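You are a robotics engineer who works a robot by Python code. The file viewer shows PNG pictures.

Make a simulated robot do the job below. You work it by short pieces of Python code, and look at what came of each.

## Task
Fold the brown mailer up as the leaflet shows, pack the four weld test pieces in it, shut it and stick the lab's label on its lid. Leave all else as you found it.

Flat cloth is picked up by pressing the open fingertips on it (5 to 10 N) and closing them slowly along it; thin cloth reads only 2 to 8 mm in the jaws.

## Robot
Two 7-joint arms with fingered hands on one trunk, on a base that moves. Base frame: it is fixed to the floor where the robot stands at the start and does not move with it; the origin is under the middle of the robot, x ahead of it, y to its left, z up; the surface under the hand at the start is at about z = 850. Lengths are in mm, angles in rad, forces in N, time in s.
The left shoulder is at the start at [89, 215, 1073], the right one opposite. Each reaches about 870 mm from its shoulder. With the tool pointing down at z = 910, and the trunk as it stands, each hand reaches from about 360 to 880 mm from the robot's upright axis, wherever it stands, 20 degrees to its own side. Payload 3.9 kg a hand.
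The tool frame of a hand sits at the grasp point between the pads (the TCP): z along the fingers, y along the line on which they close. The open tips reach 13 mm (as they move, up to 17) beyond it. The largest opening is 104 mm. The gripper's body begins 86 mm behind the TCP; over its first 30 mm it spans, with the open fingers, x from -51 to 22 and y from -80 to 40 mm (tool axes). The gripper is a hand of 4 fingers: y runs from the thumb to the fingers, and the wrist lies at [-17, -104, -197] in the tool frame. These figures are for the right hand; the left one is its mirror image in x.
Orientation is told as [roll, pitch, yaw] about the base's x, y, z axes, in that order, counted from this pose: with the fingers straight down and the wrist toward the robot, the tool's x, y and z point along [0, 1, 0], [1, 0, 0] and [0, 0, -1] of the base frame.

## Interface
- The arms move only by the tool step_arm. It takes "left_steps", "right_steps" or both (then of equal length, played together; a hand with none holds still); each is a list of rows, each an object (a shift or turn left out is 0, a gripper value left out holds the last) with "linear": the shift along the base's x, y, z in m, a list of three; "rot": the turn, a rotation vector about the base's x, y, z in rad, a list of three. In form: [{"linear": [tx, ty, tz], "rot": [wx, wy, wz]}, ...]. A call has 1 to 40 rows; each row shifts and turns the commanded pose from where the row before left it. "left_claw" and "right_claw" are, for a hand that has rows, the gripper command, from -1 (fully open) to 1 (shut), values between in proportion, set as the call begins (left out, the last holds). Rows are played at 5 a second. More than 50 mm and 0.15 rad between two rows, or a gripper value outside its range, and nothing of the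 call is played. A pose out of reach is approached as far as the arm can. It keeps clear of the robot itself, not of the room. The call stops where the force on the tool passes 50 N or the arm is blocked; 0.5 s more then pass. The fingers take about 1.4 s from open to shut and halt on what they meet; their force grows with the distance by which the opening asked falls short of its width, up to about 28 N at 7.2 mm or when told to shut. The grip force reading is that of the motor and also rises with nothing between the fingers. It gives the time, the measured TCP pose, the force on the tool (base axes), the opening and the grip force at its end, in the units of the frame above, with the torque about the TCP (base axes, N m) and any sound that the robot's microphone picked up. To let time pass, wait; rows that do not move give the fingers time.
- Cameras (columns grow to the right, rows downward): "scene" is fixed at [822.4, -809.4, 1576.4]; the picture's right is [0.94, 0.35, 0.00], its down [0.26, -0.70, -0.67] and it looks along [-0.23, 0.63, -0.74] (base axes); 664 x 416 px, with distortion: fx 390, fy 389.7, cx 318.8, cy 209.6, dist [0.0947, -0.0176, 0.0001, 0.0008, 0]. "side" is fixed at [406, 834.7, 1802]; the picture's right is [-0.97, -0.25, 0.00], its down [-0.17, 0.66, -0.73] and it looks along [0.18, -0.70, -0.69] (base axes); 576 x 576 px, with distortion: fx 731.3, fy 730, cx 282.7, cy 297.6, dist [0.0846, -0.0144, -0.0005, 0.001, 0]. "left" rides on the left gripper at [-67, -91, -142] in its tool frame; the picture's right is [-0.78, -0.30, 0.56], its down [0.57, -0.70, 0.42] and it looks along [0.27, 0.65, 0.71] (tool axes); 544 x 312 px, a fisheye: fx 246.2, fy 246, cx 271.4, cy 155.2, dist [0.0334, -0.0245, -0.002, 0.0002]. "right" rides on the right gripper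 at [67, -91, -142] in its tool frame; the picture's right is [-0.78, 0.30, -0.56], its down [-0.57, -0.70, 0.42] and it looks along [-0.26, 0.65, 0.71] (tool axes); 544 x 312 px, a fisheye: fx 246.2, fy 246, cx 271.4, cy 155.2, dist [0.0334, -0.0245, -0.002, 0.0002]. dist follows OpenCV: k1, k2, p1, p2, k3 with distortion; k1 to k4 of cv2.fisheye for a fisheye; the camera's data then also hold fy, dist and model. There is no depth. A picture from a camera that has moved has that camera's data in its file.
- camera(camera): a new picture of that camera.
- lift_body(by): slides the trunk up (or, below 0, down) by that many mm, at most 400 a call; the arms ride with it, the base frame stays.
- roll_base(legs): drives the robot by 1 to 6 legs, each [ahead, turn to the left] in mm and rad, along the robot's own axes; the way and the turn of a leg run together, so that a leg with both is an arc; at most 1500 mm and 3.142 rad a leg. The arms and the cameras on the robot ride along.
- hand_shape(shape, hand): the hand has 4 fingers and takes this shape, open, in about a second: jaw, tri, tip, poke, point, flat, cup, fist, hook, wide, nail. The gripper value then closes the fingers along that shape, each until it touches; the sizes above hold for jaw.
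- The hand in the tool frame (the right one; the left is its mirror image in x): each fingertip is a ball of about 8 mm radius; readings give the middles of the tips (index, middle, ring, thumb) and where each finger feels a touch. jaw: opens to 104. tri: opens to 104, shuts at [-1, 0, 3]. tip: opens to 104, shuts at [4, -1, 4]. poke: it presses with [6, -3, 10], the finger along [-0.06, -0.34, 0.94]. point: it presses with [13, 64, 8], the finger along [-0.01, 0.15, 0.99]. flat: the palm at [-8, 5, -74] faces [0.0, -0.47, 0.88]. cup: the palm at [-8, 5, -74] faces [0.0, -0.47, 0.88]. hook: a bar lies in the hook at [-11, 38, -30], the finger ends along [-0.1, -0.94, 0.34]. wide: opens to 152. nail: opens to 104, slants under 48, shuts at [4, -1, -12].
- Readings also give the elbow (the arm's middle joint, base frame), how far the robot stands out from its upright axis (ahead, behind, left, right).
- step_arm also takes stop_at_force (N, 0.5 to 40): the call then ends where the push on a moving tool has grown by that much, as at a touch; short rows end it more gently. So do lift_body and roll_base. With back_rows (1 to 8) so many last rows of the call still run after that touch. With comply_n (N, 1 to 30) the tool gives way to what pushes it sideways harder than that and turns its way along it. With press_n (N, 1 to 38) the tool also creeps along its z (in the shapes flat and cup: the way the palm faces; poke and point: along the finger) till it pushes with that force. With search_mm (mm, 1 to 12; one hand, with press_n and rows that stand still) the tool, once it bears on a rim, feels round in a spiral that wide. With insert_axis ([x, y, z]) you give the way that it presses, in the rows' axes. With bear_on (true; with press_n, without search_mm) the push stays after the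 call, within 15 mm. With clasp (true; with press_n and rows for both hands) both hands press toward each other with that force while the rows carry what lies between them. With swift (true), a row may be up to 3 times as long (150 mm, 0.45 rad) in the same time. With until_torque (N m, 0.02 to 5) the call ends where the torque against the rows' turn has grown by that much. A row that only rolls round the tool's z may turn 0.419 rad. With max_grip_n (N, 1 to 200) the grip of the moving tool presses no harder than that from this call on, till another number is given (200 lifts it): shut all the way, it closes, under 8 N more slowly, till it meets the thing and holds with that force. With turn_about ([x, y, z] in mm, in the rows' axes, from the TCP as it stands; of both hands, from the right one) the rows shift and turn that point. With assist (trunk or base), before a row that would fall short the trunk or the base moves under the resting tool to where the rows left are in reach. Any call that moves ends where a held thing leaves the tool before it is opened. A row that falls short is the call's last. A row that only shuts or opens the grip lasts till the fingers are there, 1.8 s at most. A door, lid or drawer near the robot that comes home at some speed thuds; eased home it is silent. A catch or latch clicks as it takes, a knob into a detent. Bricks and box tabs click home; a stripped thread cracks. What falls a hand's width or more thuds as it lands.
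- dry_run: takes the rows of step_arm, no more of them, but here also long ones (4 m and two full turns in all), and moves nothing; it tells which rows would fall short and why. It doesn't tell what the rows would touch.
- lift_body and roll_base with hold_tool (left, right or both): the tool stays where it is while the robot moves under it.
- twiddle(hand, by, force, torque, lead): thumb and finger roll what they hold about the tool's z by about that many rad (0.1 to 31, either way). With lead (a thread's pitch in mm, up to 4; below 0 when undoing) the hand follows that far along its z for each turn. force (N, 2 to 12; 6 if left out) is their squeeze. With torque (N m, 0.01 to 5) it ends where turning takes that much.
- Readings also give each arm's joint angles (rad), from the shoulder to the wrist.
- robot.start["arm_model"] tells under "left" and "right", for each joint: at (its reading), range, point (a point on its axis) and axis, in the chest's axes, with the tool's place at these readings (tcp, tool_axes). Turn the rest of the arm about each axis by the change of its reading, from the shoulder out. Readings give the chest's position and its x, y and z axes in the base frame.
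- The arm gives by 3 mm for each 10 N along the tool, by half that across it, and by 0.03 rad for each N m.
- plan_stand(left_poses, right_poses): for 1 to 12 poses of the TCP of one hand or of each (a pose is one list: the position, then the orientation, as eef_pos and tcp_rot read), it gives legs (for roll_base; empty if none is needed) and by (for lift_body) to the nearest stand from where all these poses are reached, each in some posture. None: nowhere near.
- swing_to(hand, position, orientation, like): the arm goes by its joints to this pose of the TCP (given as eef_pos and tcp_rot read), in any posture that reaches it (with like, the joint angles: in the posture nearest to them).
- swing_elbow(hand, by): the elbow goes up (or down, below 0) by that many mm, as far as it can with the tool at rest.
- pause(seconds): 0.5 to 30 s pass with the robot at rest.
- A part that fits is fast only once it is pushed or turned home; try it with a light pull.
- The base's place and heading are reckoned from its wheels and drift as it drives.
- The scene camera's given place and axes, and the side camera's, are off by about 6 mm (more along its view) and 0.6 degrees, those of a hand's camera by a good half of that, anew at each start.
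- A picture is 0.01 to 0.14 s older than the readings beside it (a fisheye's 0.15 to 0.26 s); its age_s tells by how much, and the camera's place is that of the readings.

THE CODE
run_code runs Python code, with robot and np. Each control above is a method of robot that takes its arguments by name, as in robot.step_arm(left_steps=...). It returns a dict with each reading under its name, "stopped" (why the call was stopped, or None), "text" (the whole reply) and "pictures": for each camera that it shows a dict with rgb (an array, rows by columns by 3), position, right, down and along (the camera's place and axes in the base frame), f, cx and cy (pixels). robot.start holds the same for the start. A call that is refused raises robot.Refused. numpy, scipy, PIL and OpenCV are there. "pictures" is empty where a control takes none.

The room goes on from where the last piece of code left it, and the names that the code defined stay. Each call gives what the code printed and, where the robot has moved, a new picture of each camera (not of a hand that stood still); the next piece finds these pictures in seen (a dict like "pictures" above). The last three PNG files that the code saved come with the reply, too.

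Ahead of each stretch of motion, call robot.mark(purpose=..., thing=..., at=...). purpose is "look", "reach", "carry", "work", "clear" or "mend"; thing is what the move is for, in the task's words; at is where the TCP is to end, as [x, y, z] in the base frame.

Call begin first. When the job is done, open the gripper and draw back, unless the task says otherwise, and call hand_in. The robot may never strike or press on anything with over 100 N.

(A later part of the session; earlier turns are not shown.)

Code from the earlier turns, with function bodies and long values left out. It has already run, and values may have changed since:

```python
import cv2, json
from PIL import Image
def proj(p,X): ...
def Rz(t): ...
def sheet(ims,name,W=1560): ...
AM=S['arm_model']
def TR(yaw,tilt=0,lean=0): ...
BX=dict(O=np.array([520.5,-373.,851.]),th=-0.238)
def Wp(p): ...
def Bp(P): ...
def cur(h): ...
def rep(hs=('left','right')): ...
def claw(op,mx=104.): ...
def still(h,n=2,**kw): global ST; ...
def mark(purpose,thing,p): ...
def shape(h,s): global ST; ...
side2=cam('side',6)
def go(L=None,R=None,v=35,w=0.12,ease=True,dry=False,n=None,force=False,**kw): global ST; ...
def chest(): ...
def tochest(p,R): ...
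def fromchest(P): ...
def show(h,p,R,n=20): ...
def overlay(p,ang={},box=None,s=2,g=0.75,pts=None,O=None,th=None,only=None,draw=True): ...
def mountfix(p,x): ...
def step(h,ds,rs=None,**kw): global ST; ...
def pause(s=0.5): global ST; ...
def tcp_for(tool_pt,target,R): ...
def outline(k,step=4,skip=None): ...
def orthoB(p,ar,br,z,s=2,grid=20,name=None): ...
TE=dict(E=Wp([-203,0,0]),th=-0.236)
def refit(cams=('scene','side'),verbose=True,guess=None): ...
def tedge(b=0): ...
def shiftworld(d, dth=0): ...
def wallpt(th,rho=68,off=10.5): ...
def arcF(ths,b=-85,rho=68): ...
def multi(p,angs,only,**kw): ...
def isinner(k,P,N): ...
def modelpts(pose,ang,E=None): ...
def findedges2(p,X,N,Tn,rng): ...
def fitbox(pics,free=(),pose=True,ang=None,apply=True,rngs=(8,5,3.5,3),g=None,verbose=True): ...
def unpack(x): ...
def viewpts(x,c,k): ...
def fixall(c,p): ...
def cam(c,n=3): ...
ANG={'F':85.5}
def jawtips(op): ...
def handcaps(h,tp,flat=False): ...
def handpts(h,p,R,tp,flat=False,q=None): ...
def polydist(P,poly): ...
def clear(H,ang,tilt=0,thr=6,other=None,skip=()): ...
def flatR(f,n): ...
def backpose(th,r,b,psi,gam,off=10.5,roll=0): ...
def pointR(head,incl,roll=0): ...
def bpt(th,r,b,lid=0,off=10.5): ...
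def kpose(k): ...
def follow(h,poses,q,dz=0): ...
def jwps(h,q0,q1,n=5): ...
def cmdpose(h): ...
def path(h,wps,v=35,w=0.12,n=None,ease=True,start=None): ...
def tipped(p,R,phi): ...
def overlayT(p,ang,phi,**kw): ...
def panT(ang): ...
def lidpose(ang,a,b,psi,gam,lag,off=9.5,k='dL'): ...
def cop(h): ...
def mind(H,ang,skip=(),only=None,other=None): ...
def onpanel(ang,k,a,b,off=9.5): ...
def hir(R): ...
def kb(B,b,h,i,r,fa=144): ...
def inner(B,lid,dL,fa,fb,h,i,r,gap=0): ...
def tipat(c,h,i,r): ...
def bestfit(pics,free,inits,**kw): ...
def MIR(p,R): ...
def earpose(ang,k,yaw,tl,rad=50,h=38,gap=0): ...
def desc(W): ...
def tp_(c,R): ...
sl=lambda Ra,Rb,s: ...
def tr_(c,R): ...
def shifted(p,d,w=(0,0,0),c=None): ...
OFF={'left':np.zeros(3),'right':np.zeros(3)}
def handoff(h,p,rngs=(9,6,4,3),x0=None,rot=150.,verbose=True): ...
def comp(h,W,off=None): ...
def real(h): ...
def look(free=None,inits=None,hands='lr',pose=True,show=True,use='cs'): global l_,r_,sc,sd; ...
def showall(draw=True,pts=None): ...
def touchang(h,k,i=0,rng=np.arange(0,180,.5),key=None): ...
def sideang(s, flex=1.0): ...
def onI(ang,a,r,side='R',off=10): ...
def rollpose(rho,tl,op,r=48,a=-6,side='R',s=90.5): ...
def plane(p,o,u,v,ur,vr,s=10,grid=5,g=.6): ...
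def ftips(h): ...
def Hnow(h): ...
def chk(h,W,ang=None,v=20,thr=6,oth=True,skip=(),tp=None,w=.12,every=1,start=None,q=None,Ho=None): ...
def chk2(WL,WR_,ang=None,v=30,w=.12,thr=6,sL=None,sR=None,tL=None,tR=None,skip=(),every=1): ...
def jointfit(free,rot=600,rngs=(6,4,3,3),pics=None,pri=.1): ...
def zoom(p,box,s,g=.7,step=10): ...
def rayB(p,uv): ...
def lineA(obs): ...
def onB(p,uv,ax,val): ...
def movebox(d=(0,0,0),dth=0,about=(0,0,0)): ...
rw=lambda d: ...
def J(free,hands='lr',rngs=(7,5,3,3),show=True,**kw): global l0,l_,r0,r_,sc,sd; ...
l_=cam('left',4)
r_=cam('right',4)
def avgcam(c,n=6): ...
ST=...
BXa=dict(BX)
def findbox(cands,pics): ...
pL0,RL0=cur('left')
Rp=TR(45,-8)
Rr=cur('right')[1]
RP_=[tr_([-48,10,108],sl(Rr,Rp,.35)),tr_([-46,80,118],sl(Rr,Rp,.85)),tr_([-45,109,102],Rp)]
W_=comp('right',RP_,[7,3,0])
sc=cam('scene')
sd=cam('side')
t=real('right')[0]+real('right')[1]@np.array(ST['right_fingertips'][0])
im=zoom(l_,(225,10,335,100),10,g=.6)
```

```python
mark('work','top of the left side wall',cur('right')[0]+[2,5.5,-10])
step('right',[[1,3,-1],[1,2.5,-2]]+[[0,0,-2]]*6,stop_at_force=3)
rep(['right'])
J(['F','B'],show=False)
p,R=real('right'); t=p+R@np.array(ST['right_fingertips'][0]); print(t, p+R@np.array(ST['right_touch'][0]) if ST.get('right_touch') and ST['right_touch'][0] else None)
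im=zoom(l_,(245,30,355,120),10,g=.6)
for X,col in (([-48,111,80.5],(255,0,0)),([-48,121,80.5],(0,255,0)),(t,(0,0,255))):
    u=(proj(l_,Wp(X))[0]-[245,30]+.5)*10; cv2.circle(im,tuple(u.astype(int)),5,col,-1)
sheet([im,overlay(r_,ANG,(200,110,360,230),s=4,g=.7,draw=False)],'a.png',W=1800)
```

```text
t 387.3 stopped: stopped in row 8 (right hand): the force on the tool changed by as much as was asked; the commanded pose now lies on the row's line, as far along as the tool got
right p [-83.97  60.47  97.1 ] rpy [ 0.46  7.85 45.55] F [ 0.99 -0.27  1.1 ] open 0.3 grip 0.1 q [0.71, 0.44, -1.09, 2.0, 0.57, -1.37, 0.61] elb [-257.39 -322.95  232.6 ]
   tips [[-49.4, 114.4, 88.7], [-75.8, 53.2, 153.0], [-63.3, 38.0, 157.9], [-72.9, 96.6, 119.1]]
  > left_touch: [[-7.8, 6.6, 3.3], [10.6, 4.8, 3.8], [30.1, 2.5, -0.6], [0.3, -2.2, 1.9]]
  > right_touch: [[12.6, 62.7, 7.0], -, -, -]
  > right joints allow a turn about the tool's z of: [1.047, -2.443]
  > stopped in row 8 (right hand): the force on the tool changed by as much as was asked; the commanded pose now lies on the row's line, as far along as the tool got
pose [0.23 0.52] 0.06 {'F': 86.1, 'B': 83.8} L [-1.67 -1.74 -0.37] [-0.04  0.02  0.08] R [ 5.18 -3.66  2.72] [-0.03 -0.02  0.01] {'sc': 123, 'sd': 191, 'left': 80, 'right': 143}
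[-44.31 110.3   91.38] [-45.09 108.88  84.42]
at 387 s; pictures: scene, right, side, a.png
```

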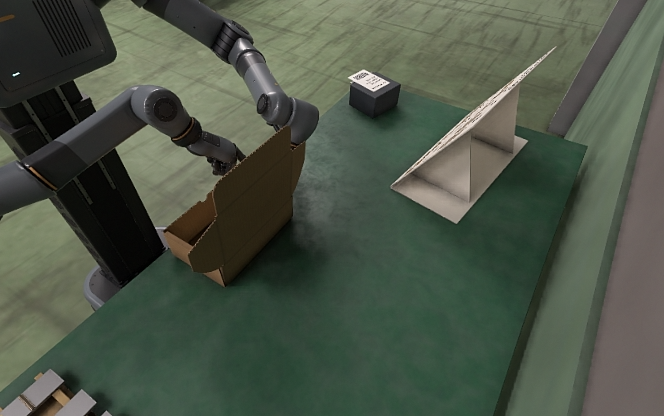

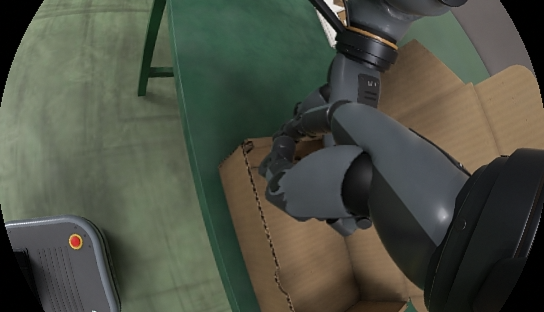

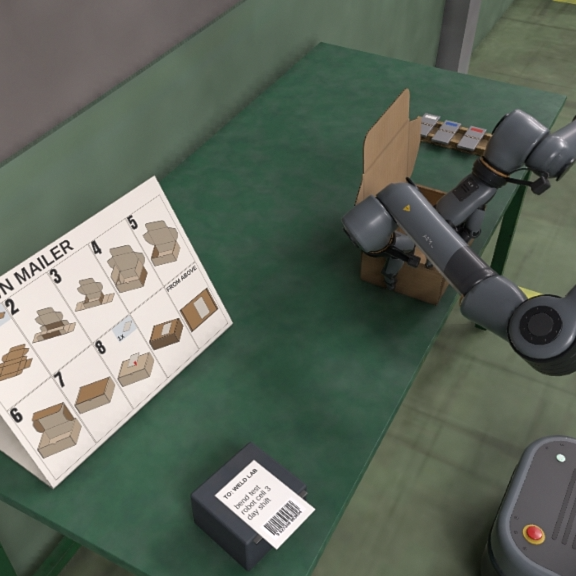

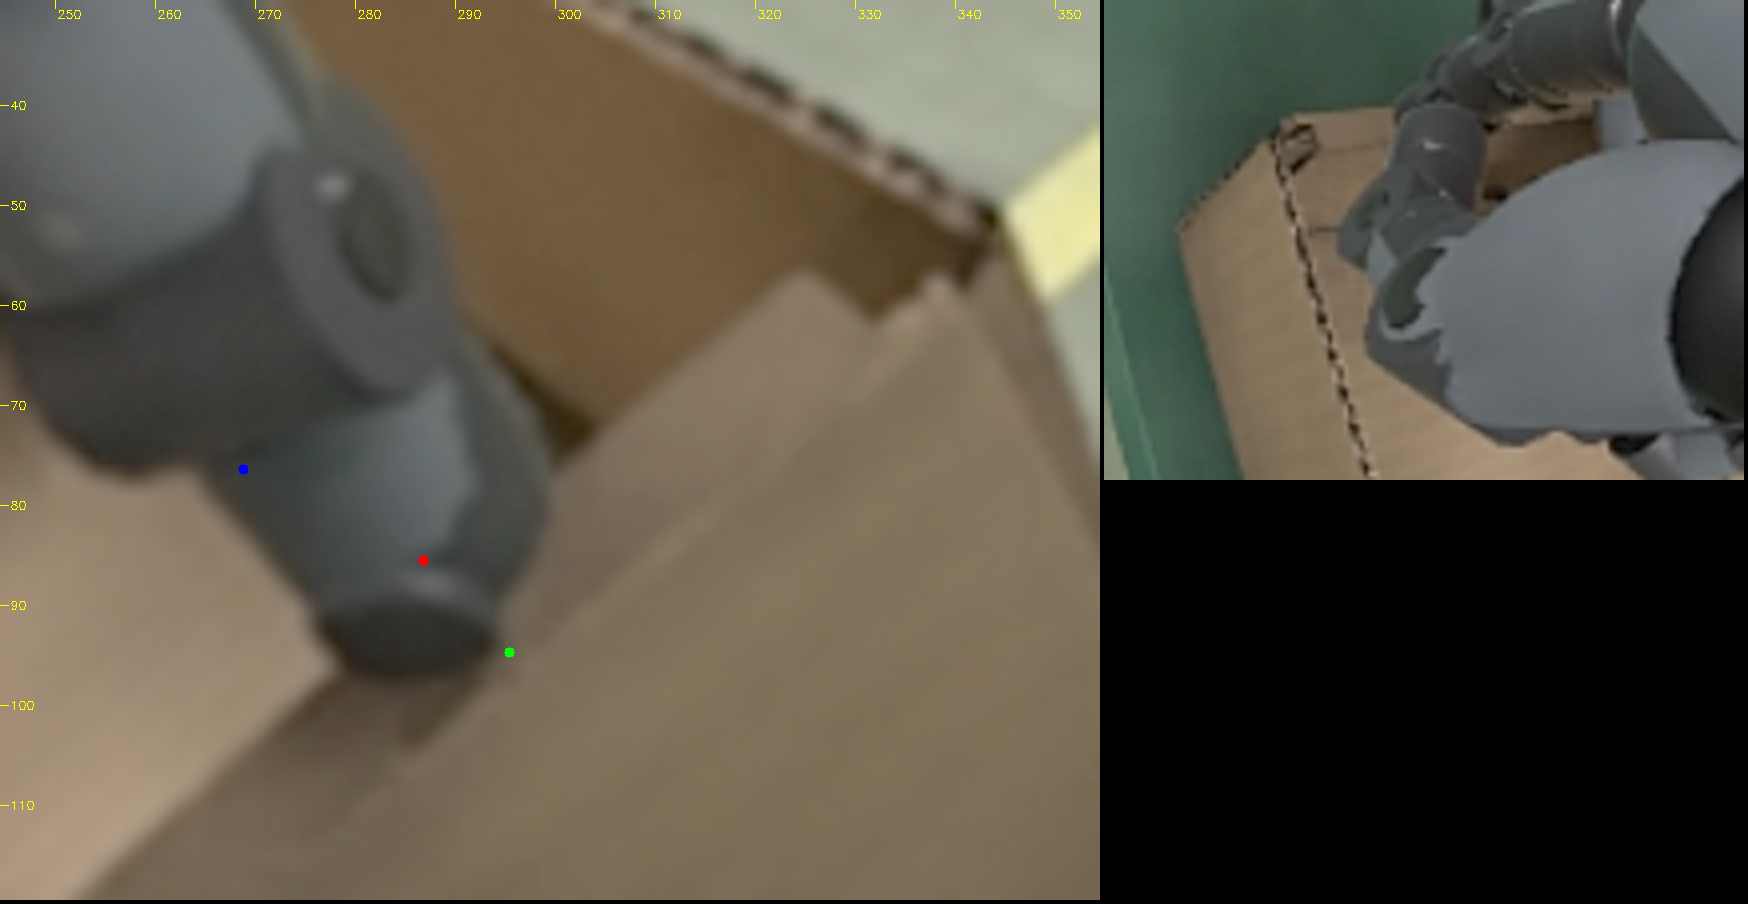

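```python
still('right',6,press_n=25,bear_on=True)
rep(['right'])
mark('clear','left side wall of the mailer',cur('left')[0])
still('left',2,left_claw=claw(40))
rep(['left'])
l_=cam('left',4); r_=cam('right',4)
sheet([zoom(l_,(245,30,355,120),8,g=.6),overlay(r_,ANG,(200,110,360,230),s=4,g=.7,draw=False)],'a.png',W=1800)
```

```text
t 389.0 stopped: None
right p [-85.11  62.38  90.2 ] rpy [ 0.46  4.64 45.89] F [-5.28 -2.42 22.  ] open 0.3 grip 0.0 q [0.68, 0.45, -1.1, 2.0, 0.51, -1.3, 0.61] elb [-266.9  -329.26  226.8 ]
   tips [[-47.4, 118.9, 87.3], [-79.1, 52.9, 146.0], [-66.7, 37.6, 150.9], [-75.2, 97.6, 114.0]]
  > left_mean force: [3.14, 0.73, 0.08]
  > left_touch: [[-8.1, 5.8, 3.5], [10.4, 4.7, 4.3], [29.8, 2.3, 0.3], [1.4, -3.5, 1.5]]
  > right_mean force: [-4.03, -0.65, 15.55]
  > right_still pressing with: 25
  > right_touch: [[10.6, 69.9, 3.2], -, -, -]
  > right joints allow a turn about the tool's z of: [1.222, -2.269]
  > heard: click, click
t 391.3 stopped: None
left p [ 10.61 116.47  21.5 ] rpy [  0.11   0.23 -94.94] F [ 0.43 -0.51 -0.9 ] open 40.4 grip 0.0 q [0.54, 0.71, -0.6, 1.57, 1.44, -1.32, -1.09] elb [-286.57  361.3   246.  ]
   tips [[-0.8, 88.6, 17.4], [19.5, 87.4, 17.2], [40.5, 85.3, 21.9], [13.3, 145.6, 18.3]]
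  > left_mean force: [1.04, 0.12, -0.89]
  > right_mean force: [-1.95, -0.63, 23.25]
  > right_still pressing with: 25
  > right_touch: [[11.7, 62.8, 4.2], -, -, -]
  > left joints allow a turn about the tool's z of: [2.269, -1.571]
at 391 s; pictures: scene, right, left, side, a.png
```

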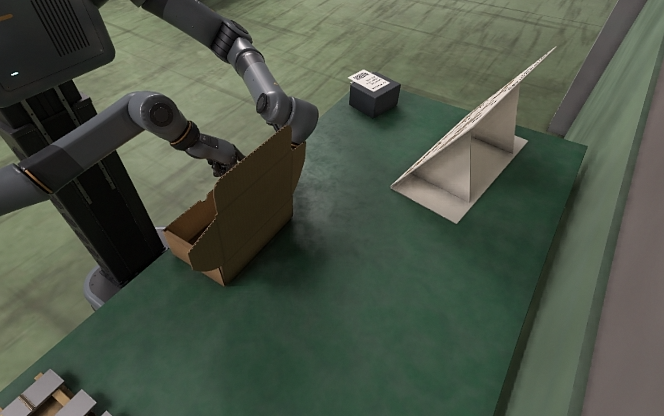

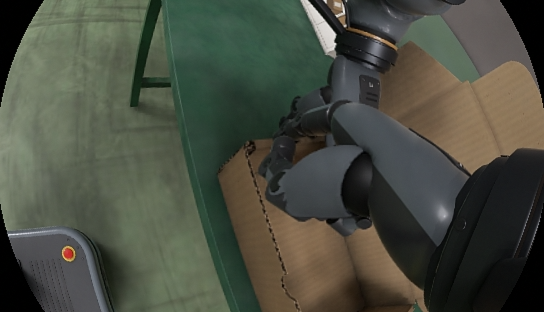

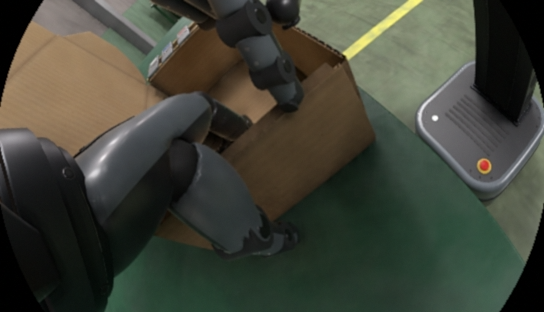

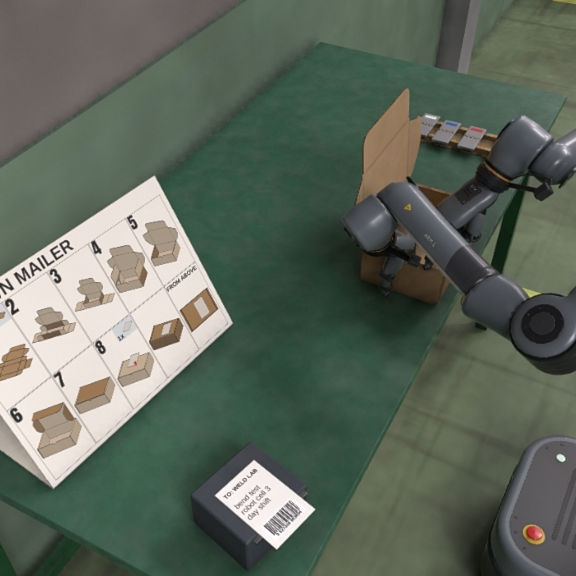

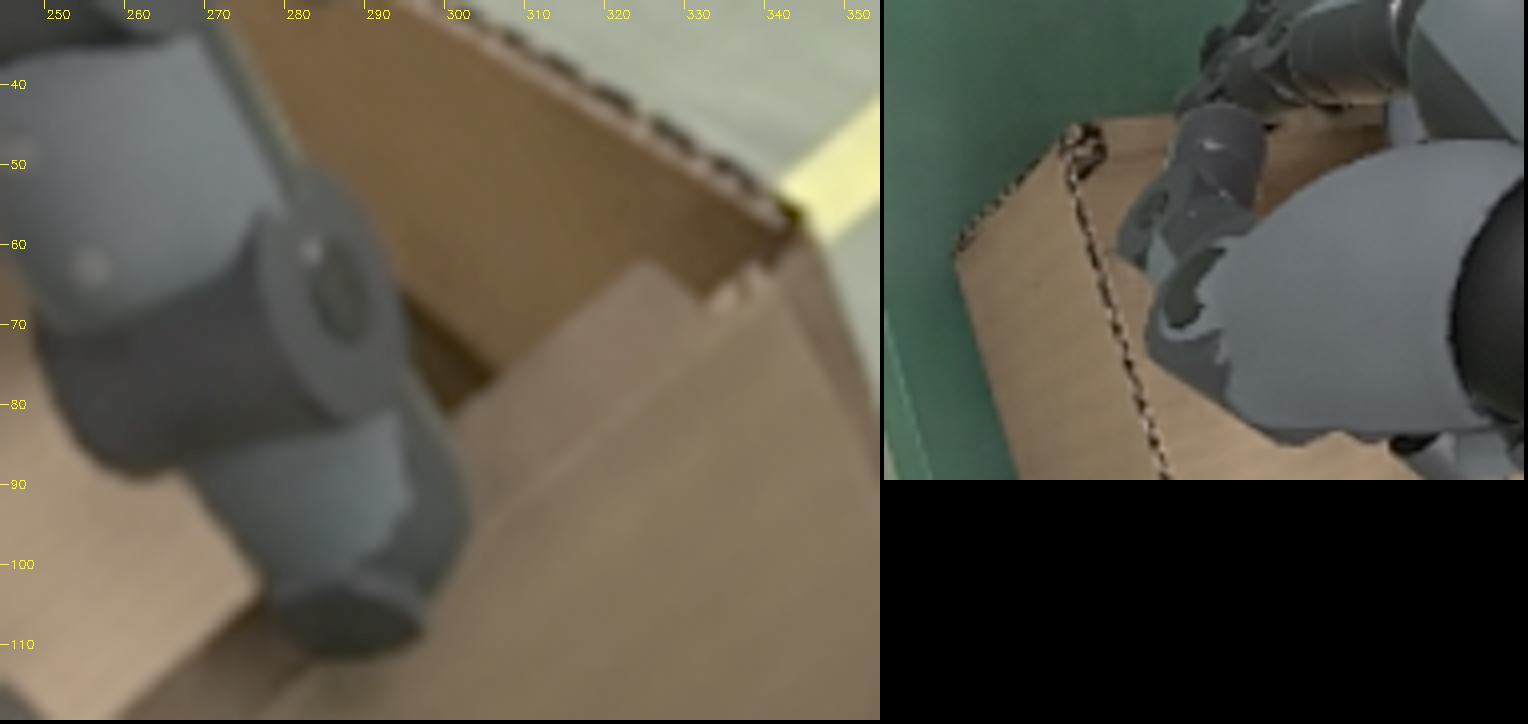

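```python
sc=cam('scene',10); sd=cam('side',10)
sheet([zoom(sc,(0,340,130,416),6,g=.8),zoom(sd,(410,100,530,175),6,g=.8),zoom(side2,(380,90,530,175),6,g=.8)],'a.png',W=1600)
print(side2['position'],sd['position'], Bp(sc['position']),Bp(sd['position']))
```

```text
[ 405.58  818.84 1804.44] [ 405.18  828.55 1800.18] [ 490.68 -366.97  724.05] [-301.28 1115.49  949.98]
at 391 s; pictures: a.png
```

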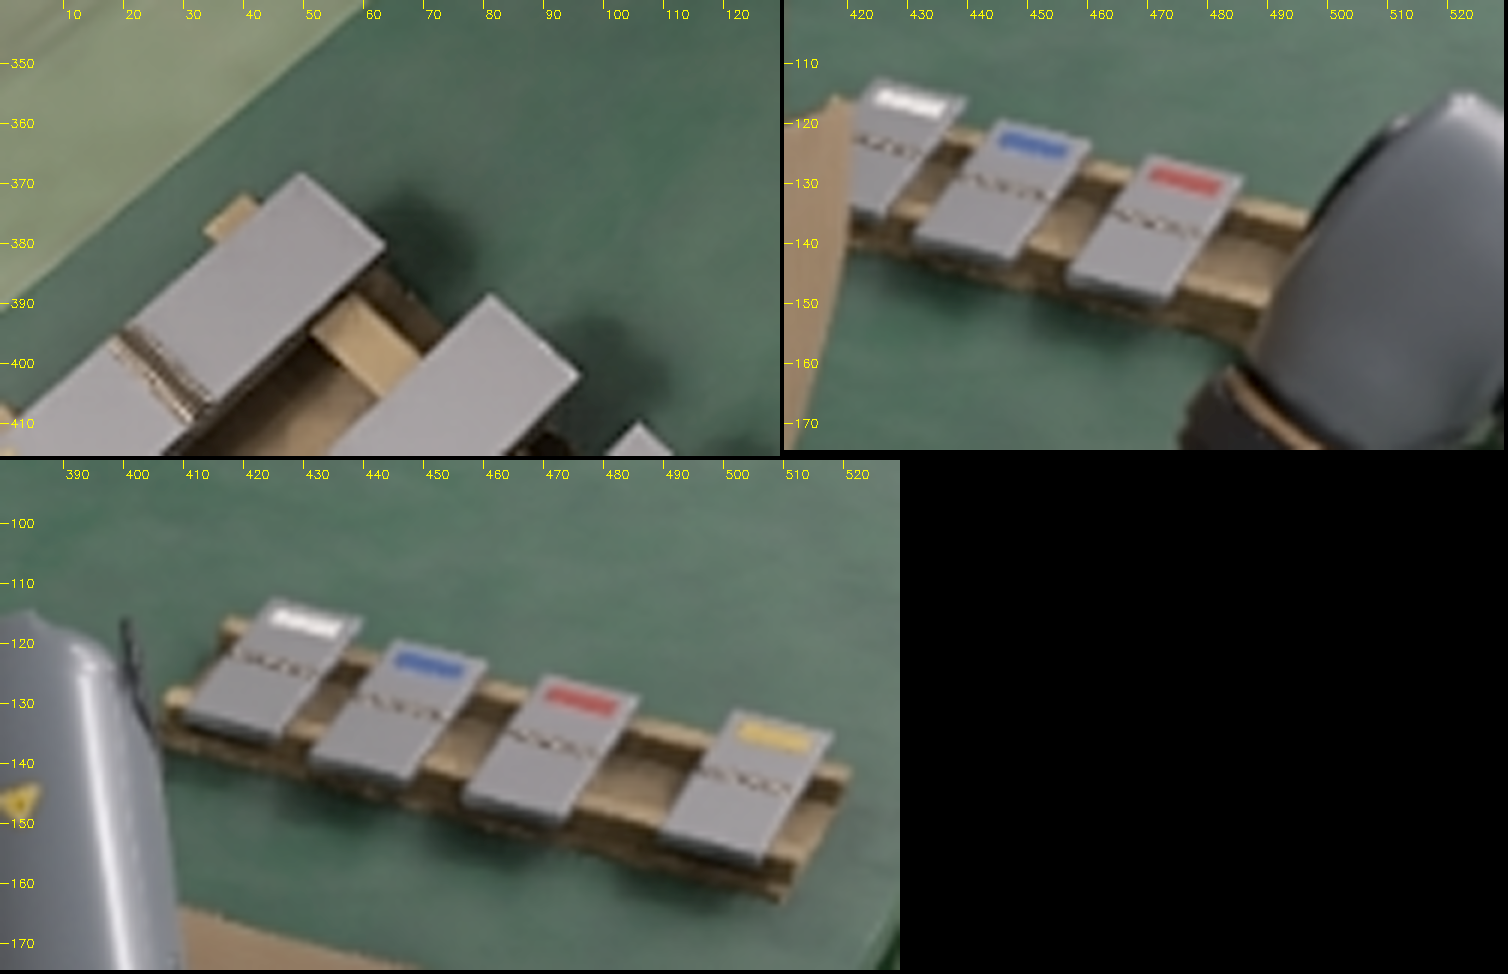

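```python
def triB(obs):
    A=np.zeros((3,3)); b=np.zeros(3)
    for p,uv in obs:
        c,d=rayB(p,uv); M=np.eye(3)-np.outer(d,d); A+=M; b+=M@c
    X=np.linalg.solve(A,b); return X,[np.round(proj(p,Wp(X))[0]-uv,1).tolist() for p,uv in obs]
cs=[((49.7,368.3),(506.3,154.6)),((63.5,380.2),(489.5,150.8)),((81.3,388.5),(473.8,148.2)),((96,402),(457,145)),((106,410),(447.5,142))]
for a,b in cs: print(triB([(sc,a),(sd,b)]))
Zt=37
pl={'yellow':[(506.3,154.6),(489.5,150.8),(501.8,131.3),(518.3,135)],'red':[(473.8,148.2),(457,145),(470,125.3),(486,128.8)],'blue':[(447.5,142),(431.3,138.8),(445.3,119.5),(460.6,122.7)],'white':[(425.5,135),(410.3,132),(425,112.6),(440,115.6)]}
for k,v in pl.items():
    X=np.array([onB(sd,u,2,Zt) for u in v]); print(k,X.mean(0).round(1),X[:,:2].round(0).tolist())
```

```text
(array([ -47.7 , -403.63,   20.89]), [[0.3, 0.0], [0.2, -0.1]])
(array([  -9.48, -402.6 ,   20.7 ]), [[0.6, 0.1], [0.4, -0.2]])
(array([  26.27, -395.47,   20.68]), [[-0.1, -0.0], [-0.1, 0.0]])
(array([  65.11, -394.89,   18.97]), [[0.5, 0.0], [0.3, -0.2]])
(array([  89.02, -394.03,   20.25]), [[-0.1, -0.0], [-0.0, 0.0]])
yellow [ -32.8 -422.6   37. ] [[-52.0, -377.0], [-14.0, -375.0], [-14.0, -469.0], [-52.0, -470.0]]
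red [  40.4 -414.6   37. ] [[20.0, -369.0], [58.0, -365.0], [60.0, -461.0], [22.0, -463.0]]
blue [ 101.6 -413.2   37. ] [[82.0, -367.0], [120.0, -363.0], [121.0, -460.0], [84.0, -463.0]]
white [ 156.4 -420.4   37. ] [[138.0, -372.0], [174.0, -369.0], [176.0, -469.0], [139.0, -472.0]]
at 391 s; pictures: none, as the robot has not moved
```

```python
Zt=20.5; PLT={}
for k,v in pl.items():
    X=np.array([onB(sd,u,2,Zt) for u in v]); c=X.mean(0); d=(X[0]+X[1]-X[2]-X[3])/2; w=(X[1]+X[2]-X[0]-X[3])/2
    PLT[k]=dict(c=c,yaw=np.degrees(np.arctan2(-d[0],d[1])),L=np.linalg.norm(d),W=np.linalg.norm(w)); print(k,{a:np.round(b,1) for a,b in PLT[k].items()})
print('rail',triB([(sc,(40,372)),(sd,(512.5,155.5))]),onB(sc,(40,372),2,14),onB(sc,(33.5,378),2,14),onB(sc,(51,394),2,14),onB(sc,(57.5,388.5),2,14))
sheet([plane(sc,[0,0,20.5],[0,1,0],[1,0,0],(-380,-520),(-80,110),s=5,g=.8,grid=10),plane(sd,[0,0,20.5],[0,1,0],[1,0,0],(-380,-520),(-80,200),s=4,g=.8,grid=10)],'a.png')
print([round(tedge(b)) for b in (-450,0)], fromchest(np.array(AM['right']['point'][1])),fromchest(np.array(AM['left']['point'][1])))
```

```text
yellow {'c': array([ -28. , -450.4,   20.5]), 'yaw': np.float64(0.2), 'L': np.float64(95.5), 'W': np.float64(38.7)}
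red {'c': array([  46.6, -442.2,   20.5]), 'yaw': np.float64(1.1), 'L': np.float64(97.1), 'W': np.float64(38.9)}
blue {'c': array([ 108.9, -440.8,   20.5]), 'yaw': np.float64(1.0), 'L': np.float64(98.3), 'W': np.float64(38.3)}
white {'c': array([ 164.7, -448.1,   20.5]), 'yaw': np.float64(0.9), 'L': np.float64(101.6), 'W': np.float64(37.5)}
rail (array([ -59.68, -415.9 ,   15.14]), [[0.4, 0.0], [0.3, -0.1]]) [ -61.25 -416.28   14.  ] [ -60.65 -427.43   14.  ] [ -11.68 -426.64   14.  ] [ -10.97 -416.21   14.  ]
[-95, -98] [-483.5  -242.78  426.24] [-442.72  193.49  450.41]
at 391 s; pictures: a.png
```

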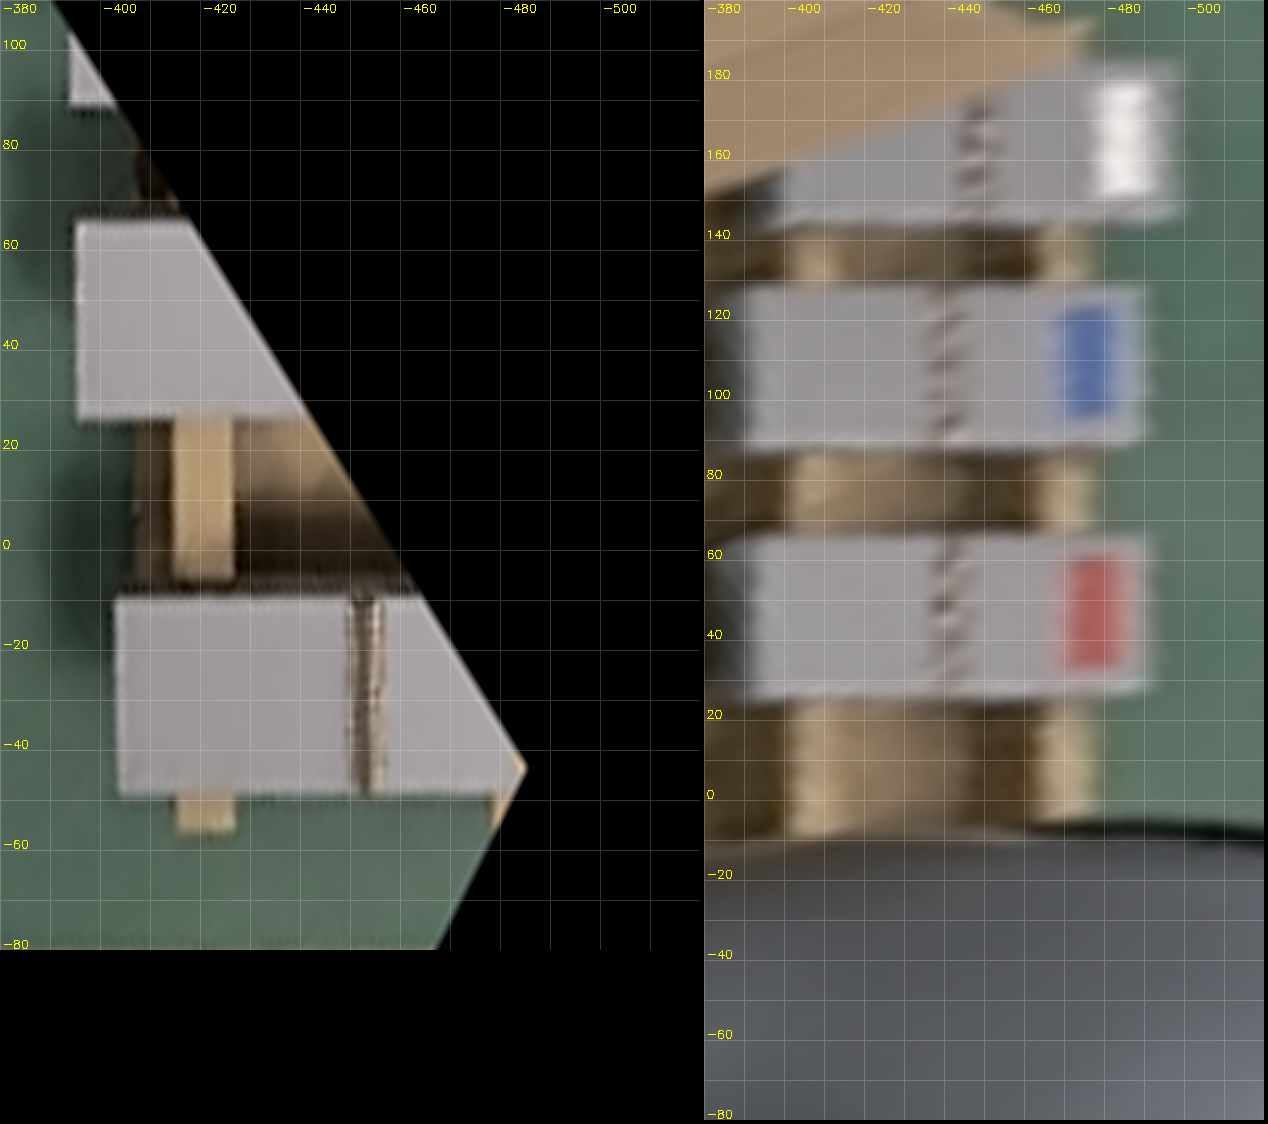

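```python
ANG.update(SL=90,TL=90,IL=90)
Rr=cur('right')[1]; pr,_=real('right')
cy=PLT['yellow']['c']
RA=[(pr+[-3,-4,38],Rr),(np.array([-58,-120,150.]),TR(36,-3)),(np.array([-36,-340,135.]),TR(12,0)),(np.array([cy[0],cy[1],85.]),TR(0,0))]
pl_,Rl=real('left')
LA_=[(pl_+[0,0,50],Rl),(pl_+[-2,12,98],Rl),(np.array([-5,235,175.]),TR(-75,0))]
chk2(LA_,RA,v=35,thr=8,every=2,tL=jawtips(40))
q=follow('right',path('right',RA,40,.2),ST['right_joint angles'])[-1][0]
for k,v in PLT.items():
    for z in (21,70):
        q2,e,pts=follow('right',[(np.array([v['c'][0],v['c'][1],z]),TR(v['yaw'],0))],q)[0]; print(k,z,round(e,1),q2.round(2))
for b in (32,-32):
    p,R=np.array([8,b,15.]),TR(90,0); q2,e,pts=follow('right',[(p+[0,0,100],R),(p,R)],q)[-1]
    print(b,round(e,1),q2.round(2),clear(handpts('right',p,R,jawtips(50),q=pts),ANG,thr=25))
go(L=comp('left',LA_),R=comp('right',RA),v=35,dry=True);
go(R=comp('right',RA+[(np.array([170,-448,70.]),TR(0,0)),(np.array([165,-448,21.]),TR(0,0))]),v=45,dry=True);
```

```text
0 L [  9. 115.  21.] 0.0 {'middle/base': 6.0, 'index/base': 6.4} R [-78.  59.  93.] 0.0 {'index/eFL': 2.6, 'index/SL': 1.0, 'index/TL': -1.6, 'index/IL': -1.6}
2 L [  9. 115.  33.] 0.0 {} R [-80.  56. 125.] 0.0 {}
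4 L [  9. 115.  56.] 0.0 {} R [-77.  28. 140.] 0.0 {}
6 L [  9. 115.  80.] 0.0 {} R [-69. -38. 147.] 0.0 {}
8 L [  8. 121. 104.] 0.0 {} R [ -59. -110.  150.] 0.0 {}
10 L [  7. 129. 123.] 0.0 {} R [ -53. -169.  149.] 0.0 {}
12 L [  5. 141. 138.] 0.0 {} R [ -46. -228.  146.] 0.0 {}
14 L [  3. 158. 151.] 0.0 {} R [ -41. -287.  141.] 0.0 {}
16 L [  1. 180. 162.] 0.0 {} R [ -36. -344.  134.] 0.0 {}
18 L [ -2. 206. 171.] 0.0 {} R [ -31. -399.  115.] 0.0 {}
20 L [ -5. 231. 175.] 0.0 {} R [ -28. -443.   89.] 0.0 {}
21 L [ -5. 235. 175.] 0.0 {} R [ -28. -450.   85.] 0.0 {}
[ 0.36  1.06 -0.19  1.91  1.62 -1.4  -0.73] [-0.14  1.14 -0.12  1.98  0.81 -0.92  0.45]
yellow 21 0.0 [-0.12  1.04 -0.23  1.86  0.71 -0.82  0.42]
yellow 70 0.0 [-0.14  1.12 -0.15  1.96  0.79 -0.9   0.44]
red 21 0.0 [ 0.17  0.94 -0.35  1.62  0.75 -0.86  0.33]
red 70 0.0 [ 0.18  1.01 -0.3   1.72  0.8  -0.95  0.36]
blue 21 0.0 [ 0.4   0.83 -0.42  1.35  0.77 -0.87  0.23]
blue 70 0.0 [ 0.41  0.9  -0.38  1.46  0.81 -0.96  0.27]
white 21 0.0 [ 0.64  0.71 -0.46  1.    0.84 -0.83  0.08]
white 70 0.0 [ 0.64  0.78 -0.43  1.13  0.85 -0.93  0.13]
32 0.0 [ 0.71  0.29 -0.8   1.39  1.14 -1.19 -0.77] {'middle/table': 2.0, 'index/table': 2.5, 'ring/table': 6.0, 'thumb/table': 3.5, 'middle/base': 0.0, 'index/base': 0.5, 'ring/base': 4.0, 'thumb/base': 1.5, 'wrist/lid': 17.7, 'wrist/tuck': 20.7, 'middle/IL': 21.8, 'middle1/IL': 20.3}
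-32 0.0 [ 0.64  0.41 -0.73  1.49  1.2  -1.24 -0.85] {'middle/table': 2.0, 'index/table': 2.5, 'ring/table': 6.0, 'thumb/table': 3.5, 'middle/base': 0.0, 'index/base': 0.5, 'ring/base': 4.0, 'thumb/base': 1.5, 'wrist/lid': 22.5, 'thumb/eFR': 23.1, 'thumb1/eFR': 17.6, 'thumb/eBR': 22.8, 'thumb1/eBR': 17.3, 'wrist/dR': 16.4, 'thumb/SR': 22.0, 'thumb1/SR': 16.5, 'thumb/TR': 22.9, 'thumb1/TR': 13.4, 'thumb/IR': 14.5, 'thumb1/IR': 9.0}
21 ['every row is in reach']
23 ['every row is in reach']
at 391 s; pictures: scene, side
```

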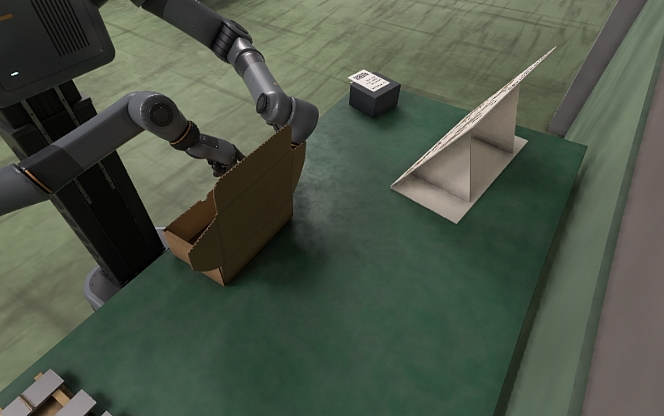

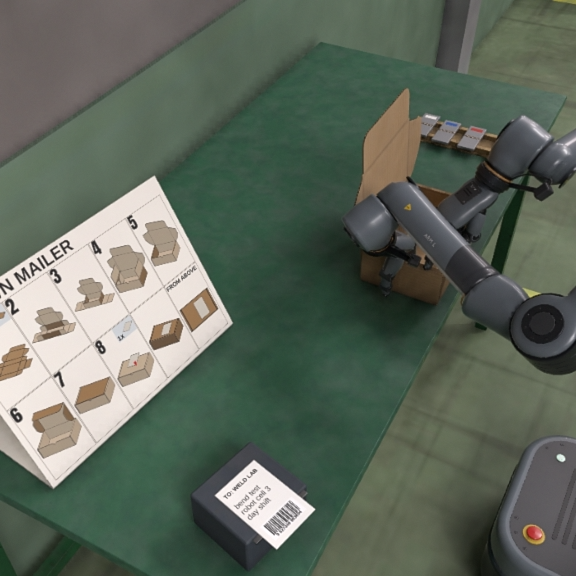

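```python
W_=comp('right',RA,[6,2,1]); mark('reach','yellow weld test piece',W_[-1][0])
go(L=comp('left',LA_),R=W_,v=35)
shape('right','tri')
rep(); print(ST['right_fingertips'])
J(['F','B','lid','dL','dR'],hands='l',show=False)
r0=cam('right',6); r_=r0
def platepts(k,z=20.5):
    v=PLT[k]; return np.array([v['c']+Rz(np.radians(v['yaw']))@np.array([x,y,0]) for x,y in ((-19.5,48),(19.5,48),(19.5,-48),(-19.5,-48))])
showall(pts=np.concatenate([platepts(k) for k in PLT]))
Image.fromarray(overlay(r_,ANG,s=2.5,draw=False,pts=np.concatenate([platepts(k) for k in PLT]))).save('b.png')
```

```text
t 397.4 stopped: None
left p [ -3.1  235.71 176.  ] rpy [ -0.    -0.11 -75.29] F [-0.8 -0.5  0.6] open 40.4 grip 0.0 q [0.35, 1.06, -0.18, 1.91, 1.62, -1.41, -0.74] elb [-347.56  441.44  300.5 ]
   tips [[-4.5, 205.6, 172.1], [15.1, 211.3, 171.9], [35.6, 216.4, 176.5], [-10.3, 264.0, 172.6]]
right p [ -36.5  -455.42   76.1 ] rpy [ 0.06  3.67 -0.06] F [-0.51 -0.02 -0.2 ] open 95.1 grip 0.0 q [-0.13, 1.18, -0.14, 1.97, 0.87, -0.94, 0.44] elb [-475.74 -511.77  309.  ]
   tips [[20.9, -444.3, 69.9], [18.7, -466.7, 68.3], [-41.5, -486.2, 130.6], [-92.4, -455.1, 76.6]]
[[11.2, 57.7, 2.5], [-11.2, 55.6, 4.2], [-30.7, -8.4, -54.1], [0.3, -55.8, 3.1]]
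pose [-2.44 -3.4 ] 0.96 {'F': 88.7, 'B': 83.4, 'lid': 1.7, 'dL': 10.9, 'dR': -1.5} L [ 4.    0.16 -2.84] [-0.   -0.08  0.01] R [0. 0. 0.] [0. 0. 0.] {'sc': 82, 'sd': 279, 'left': 323}
at 398 s; pictures: scene, right, left, side, a.png, b.png
```

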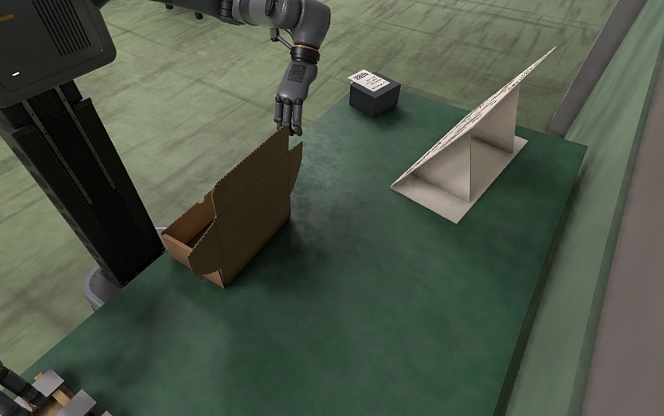

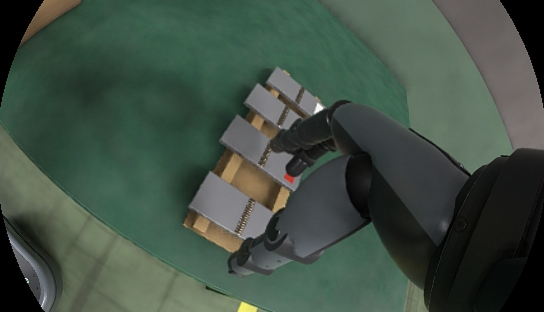

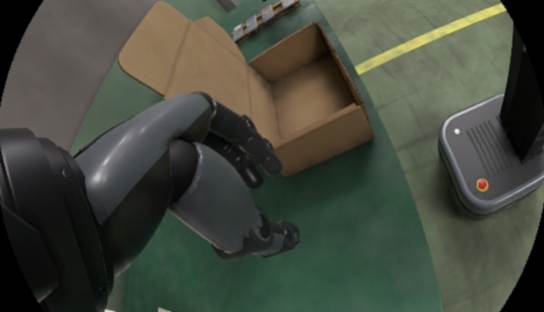

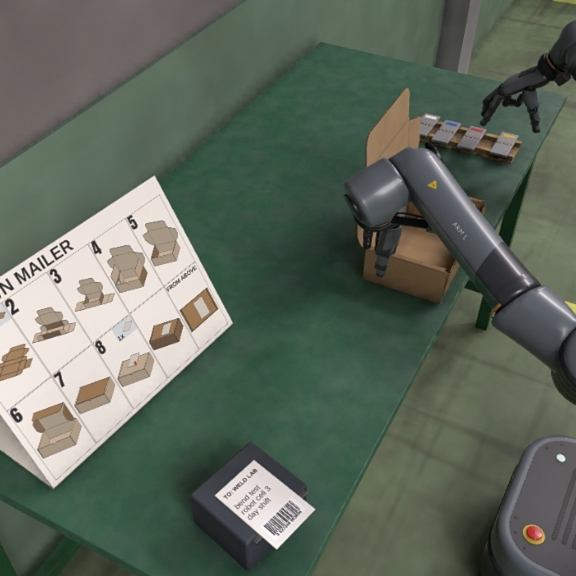

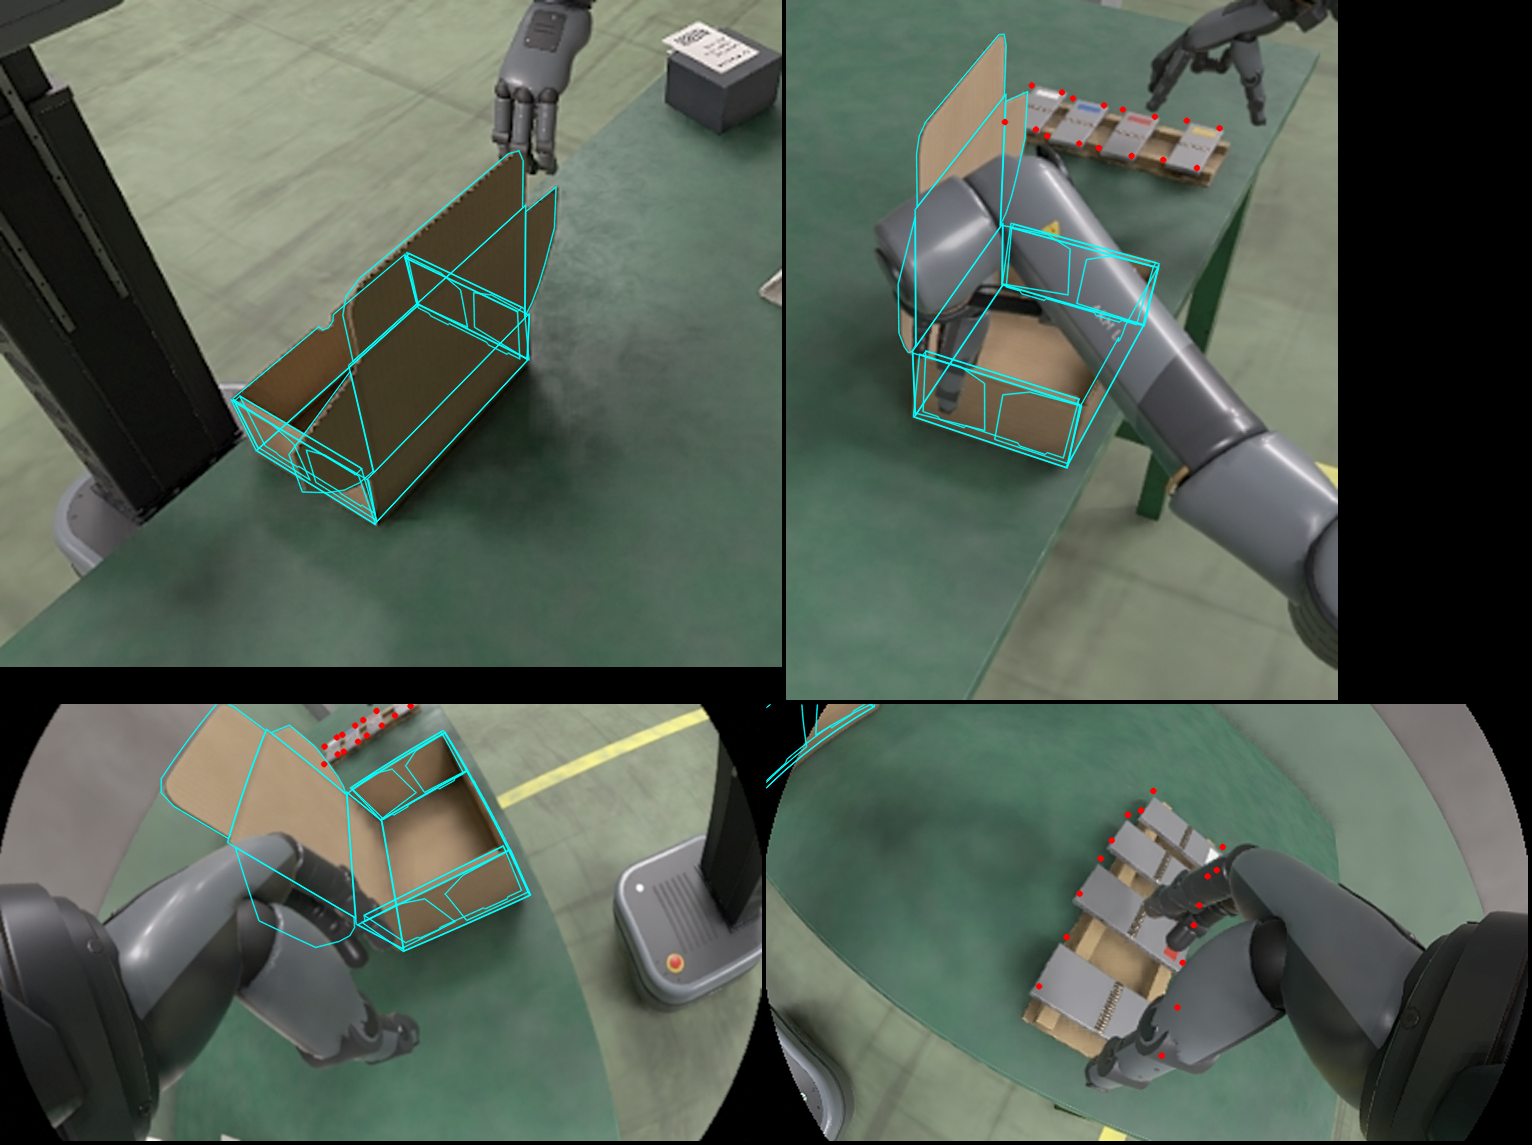

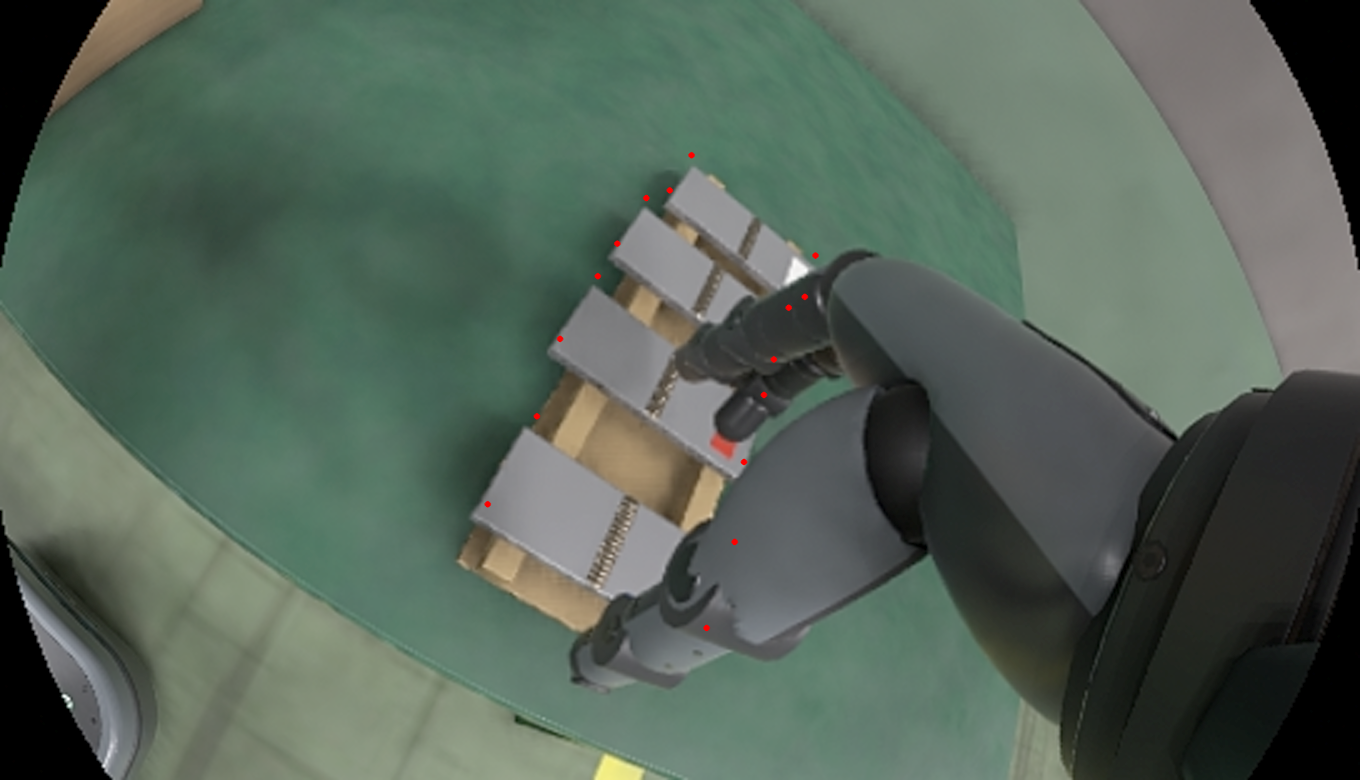

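```python
sc=cam('scene',4); sd=cam('side',4); r0=cam('right',3); l0=cam('left',3)
for k,v in pl.items():
    P=np.array([onB(sd,u,2,20.5) for u in v]); print(k,P[:,:2].round(1).tolist(),P.mean(0).round(1))
    c=P.mean(0); d=(P[0]+P[1]-P[2]-P[3])/2; print('  L',np.linalg.norm(d),'yaw',np.degrees(np.arctan2(-d[0],d[1])))
    PLT[k]['c']=c; PLT[k]['yaw']=np.degrees(np.arctan2(-d[0],d[1]))
pts=np.concatenate([platepts(k) for k in PLT])
sheet([overlay(r0,ANG,s=2.8,pts=pts,draw=False)],'a.png')
sheet([overlay(sd,ANG,box=(390,90,540,180),s=7,pts=pts,draw=False),overlay(sc,ANG,s=2.2,pts=pts)],'b.png')
rep()
```

```text
yellow [[-51.6, -399.4], [-13.2, -398.2], [-14.2, -494.0], [-53.1, -494.5]] [ -33.  -446.5   20.5]
  L 95.49940853409329 yaw -0.7688716889122533
red [[22.1, -393.0], [60.9, -389.1], [61.2, -487.6], [22.4, -488.7]] [  41.6 -439.6   20.5]
  L 97.10207284895468 yaw 0.16826258378273734
blue [[84.8, -391.8], [123.3, -388.3], [123.0, -487.4], [85.1, -489.3]] [ 104.  -439.2   20.5]
  L 98.31463615595953 yaw 0.019041827900746728
white [[141.3, -398.3], [178.3, -395.0], [178.5, -497.0], [140.7, -499.5]] [ 159.7 -447.4   20.5]
  L 101.60814900766124 yaw -0.08714380616836413
t 397.4 stopped: None
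left p [  3.34 239.09 176.  ] rpy [  0.    -0.11 -76.25] F [-0.81 -0.49  0.6 ] open 40.4 grip 0.0 q [0.35, 1.06, -0.18, 1.91, 1.62, -1.41, -0.74] elb [-337.64  450.55  300.5 ]
   tips [[1.4, 209.0, 172.1], [21.1, 214.4, 171.9], [41.7, 219.1, 176.5], [-3.4, 267.5, 172.6]]
right p [ -41.61 -451.39   76.1 ] rpy [ 0.06  3.67 -1.02] F [-0.51 -0.01 -0.2 ] open 95.1 grip 0.0 q [-0.13, 1.18, -0.14, 1.97, 0.87, -0.94, 0.44] elb [-481.74 -500.38  309.  ]
   tips [[16.0, -441.2, 69.9], [13.4, -463.6, 68.3], [-47.1, -482.1, 130.6], [-97.5, -450.1, 76.6]]
at 398 s; pictures: a.png, b.png
```

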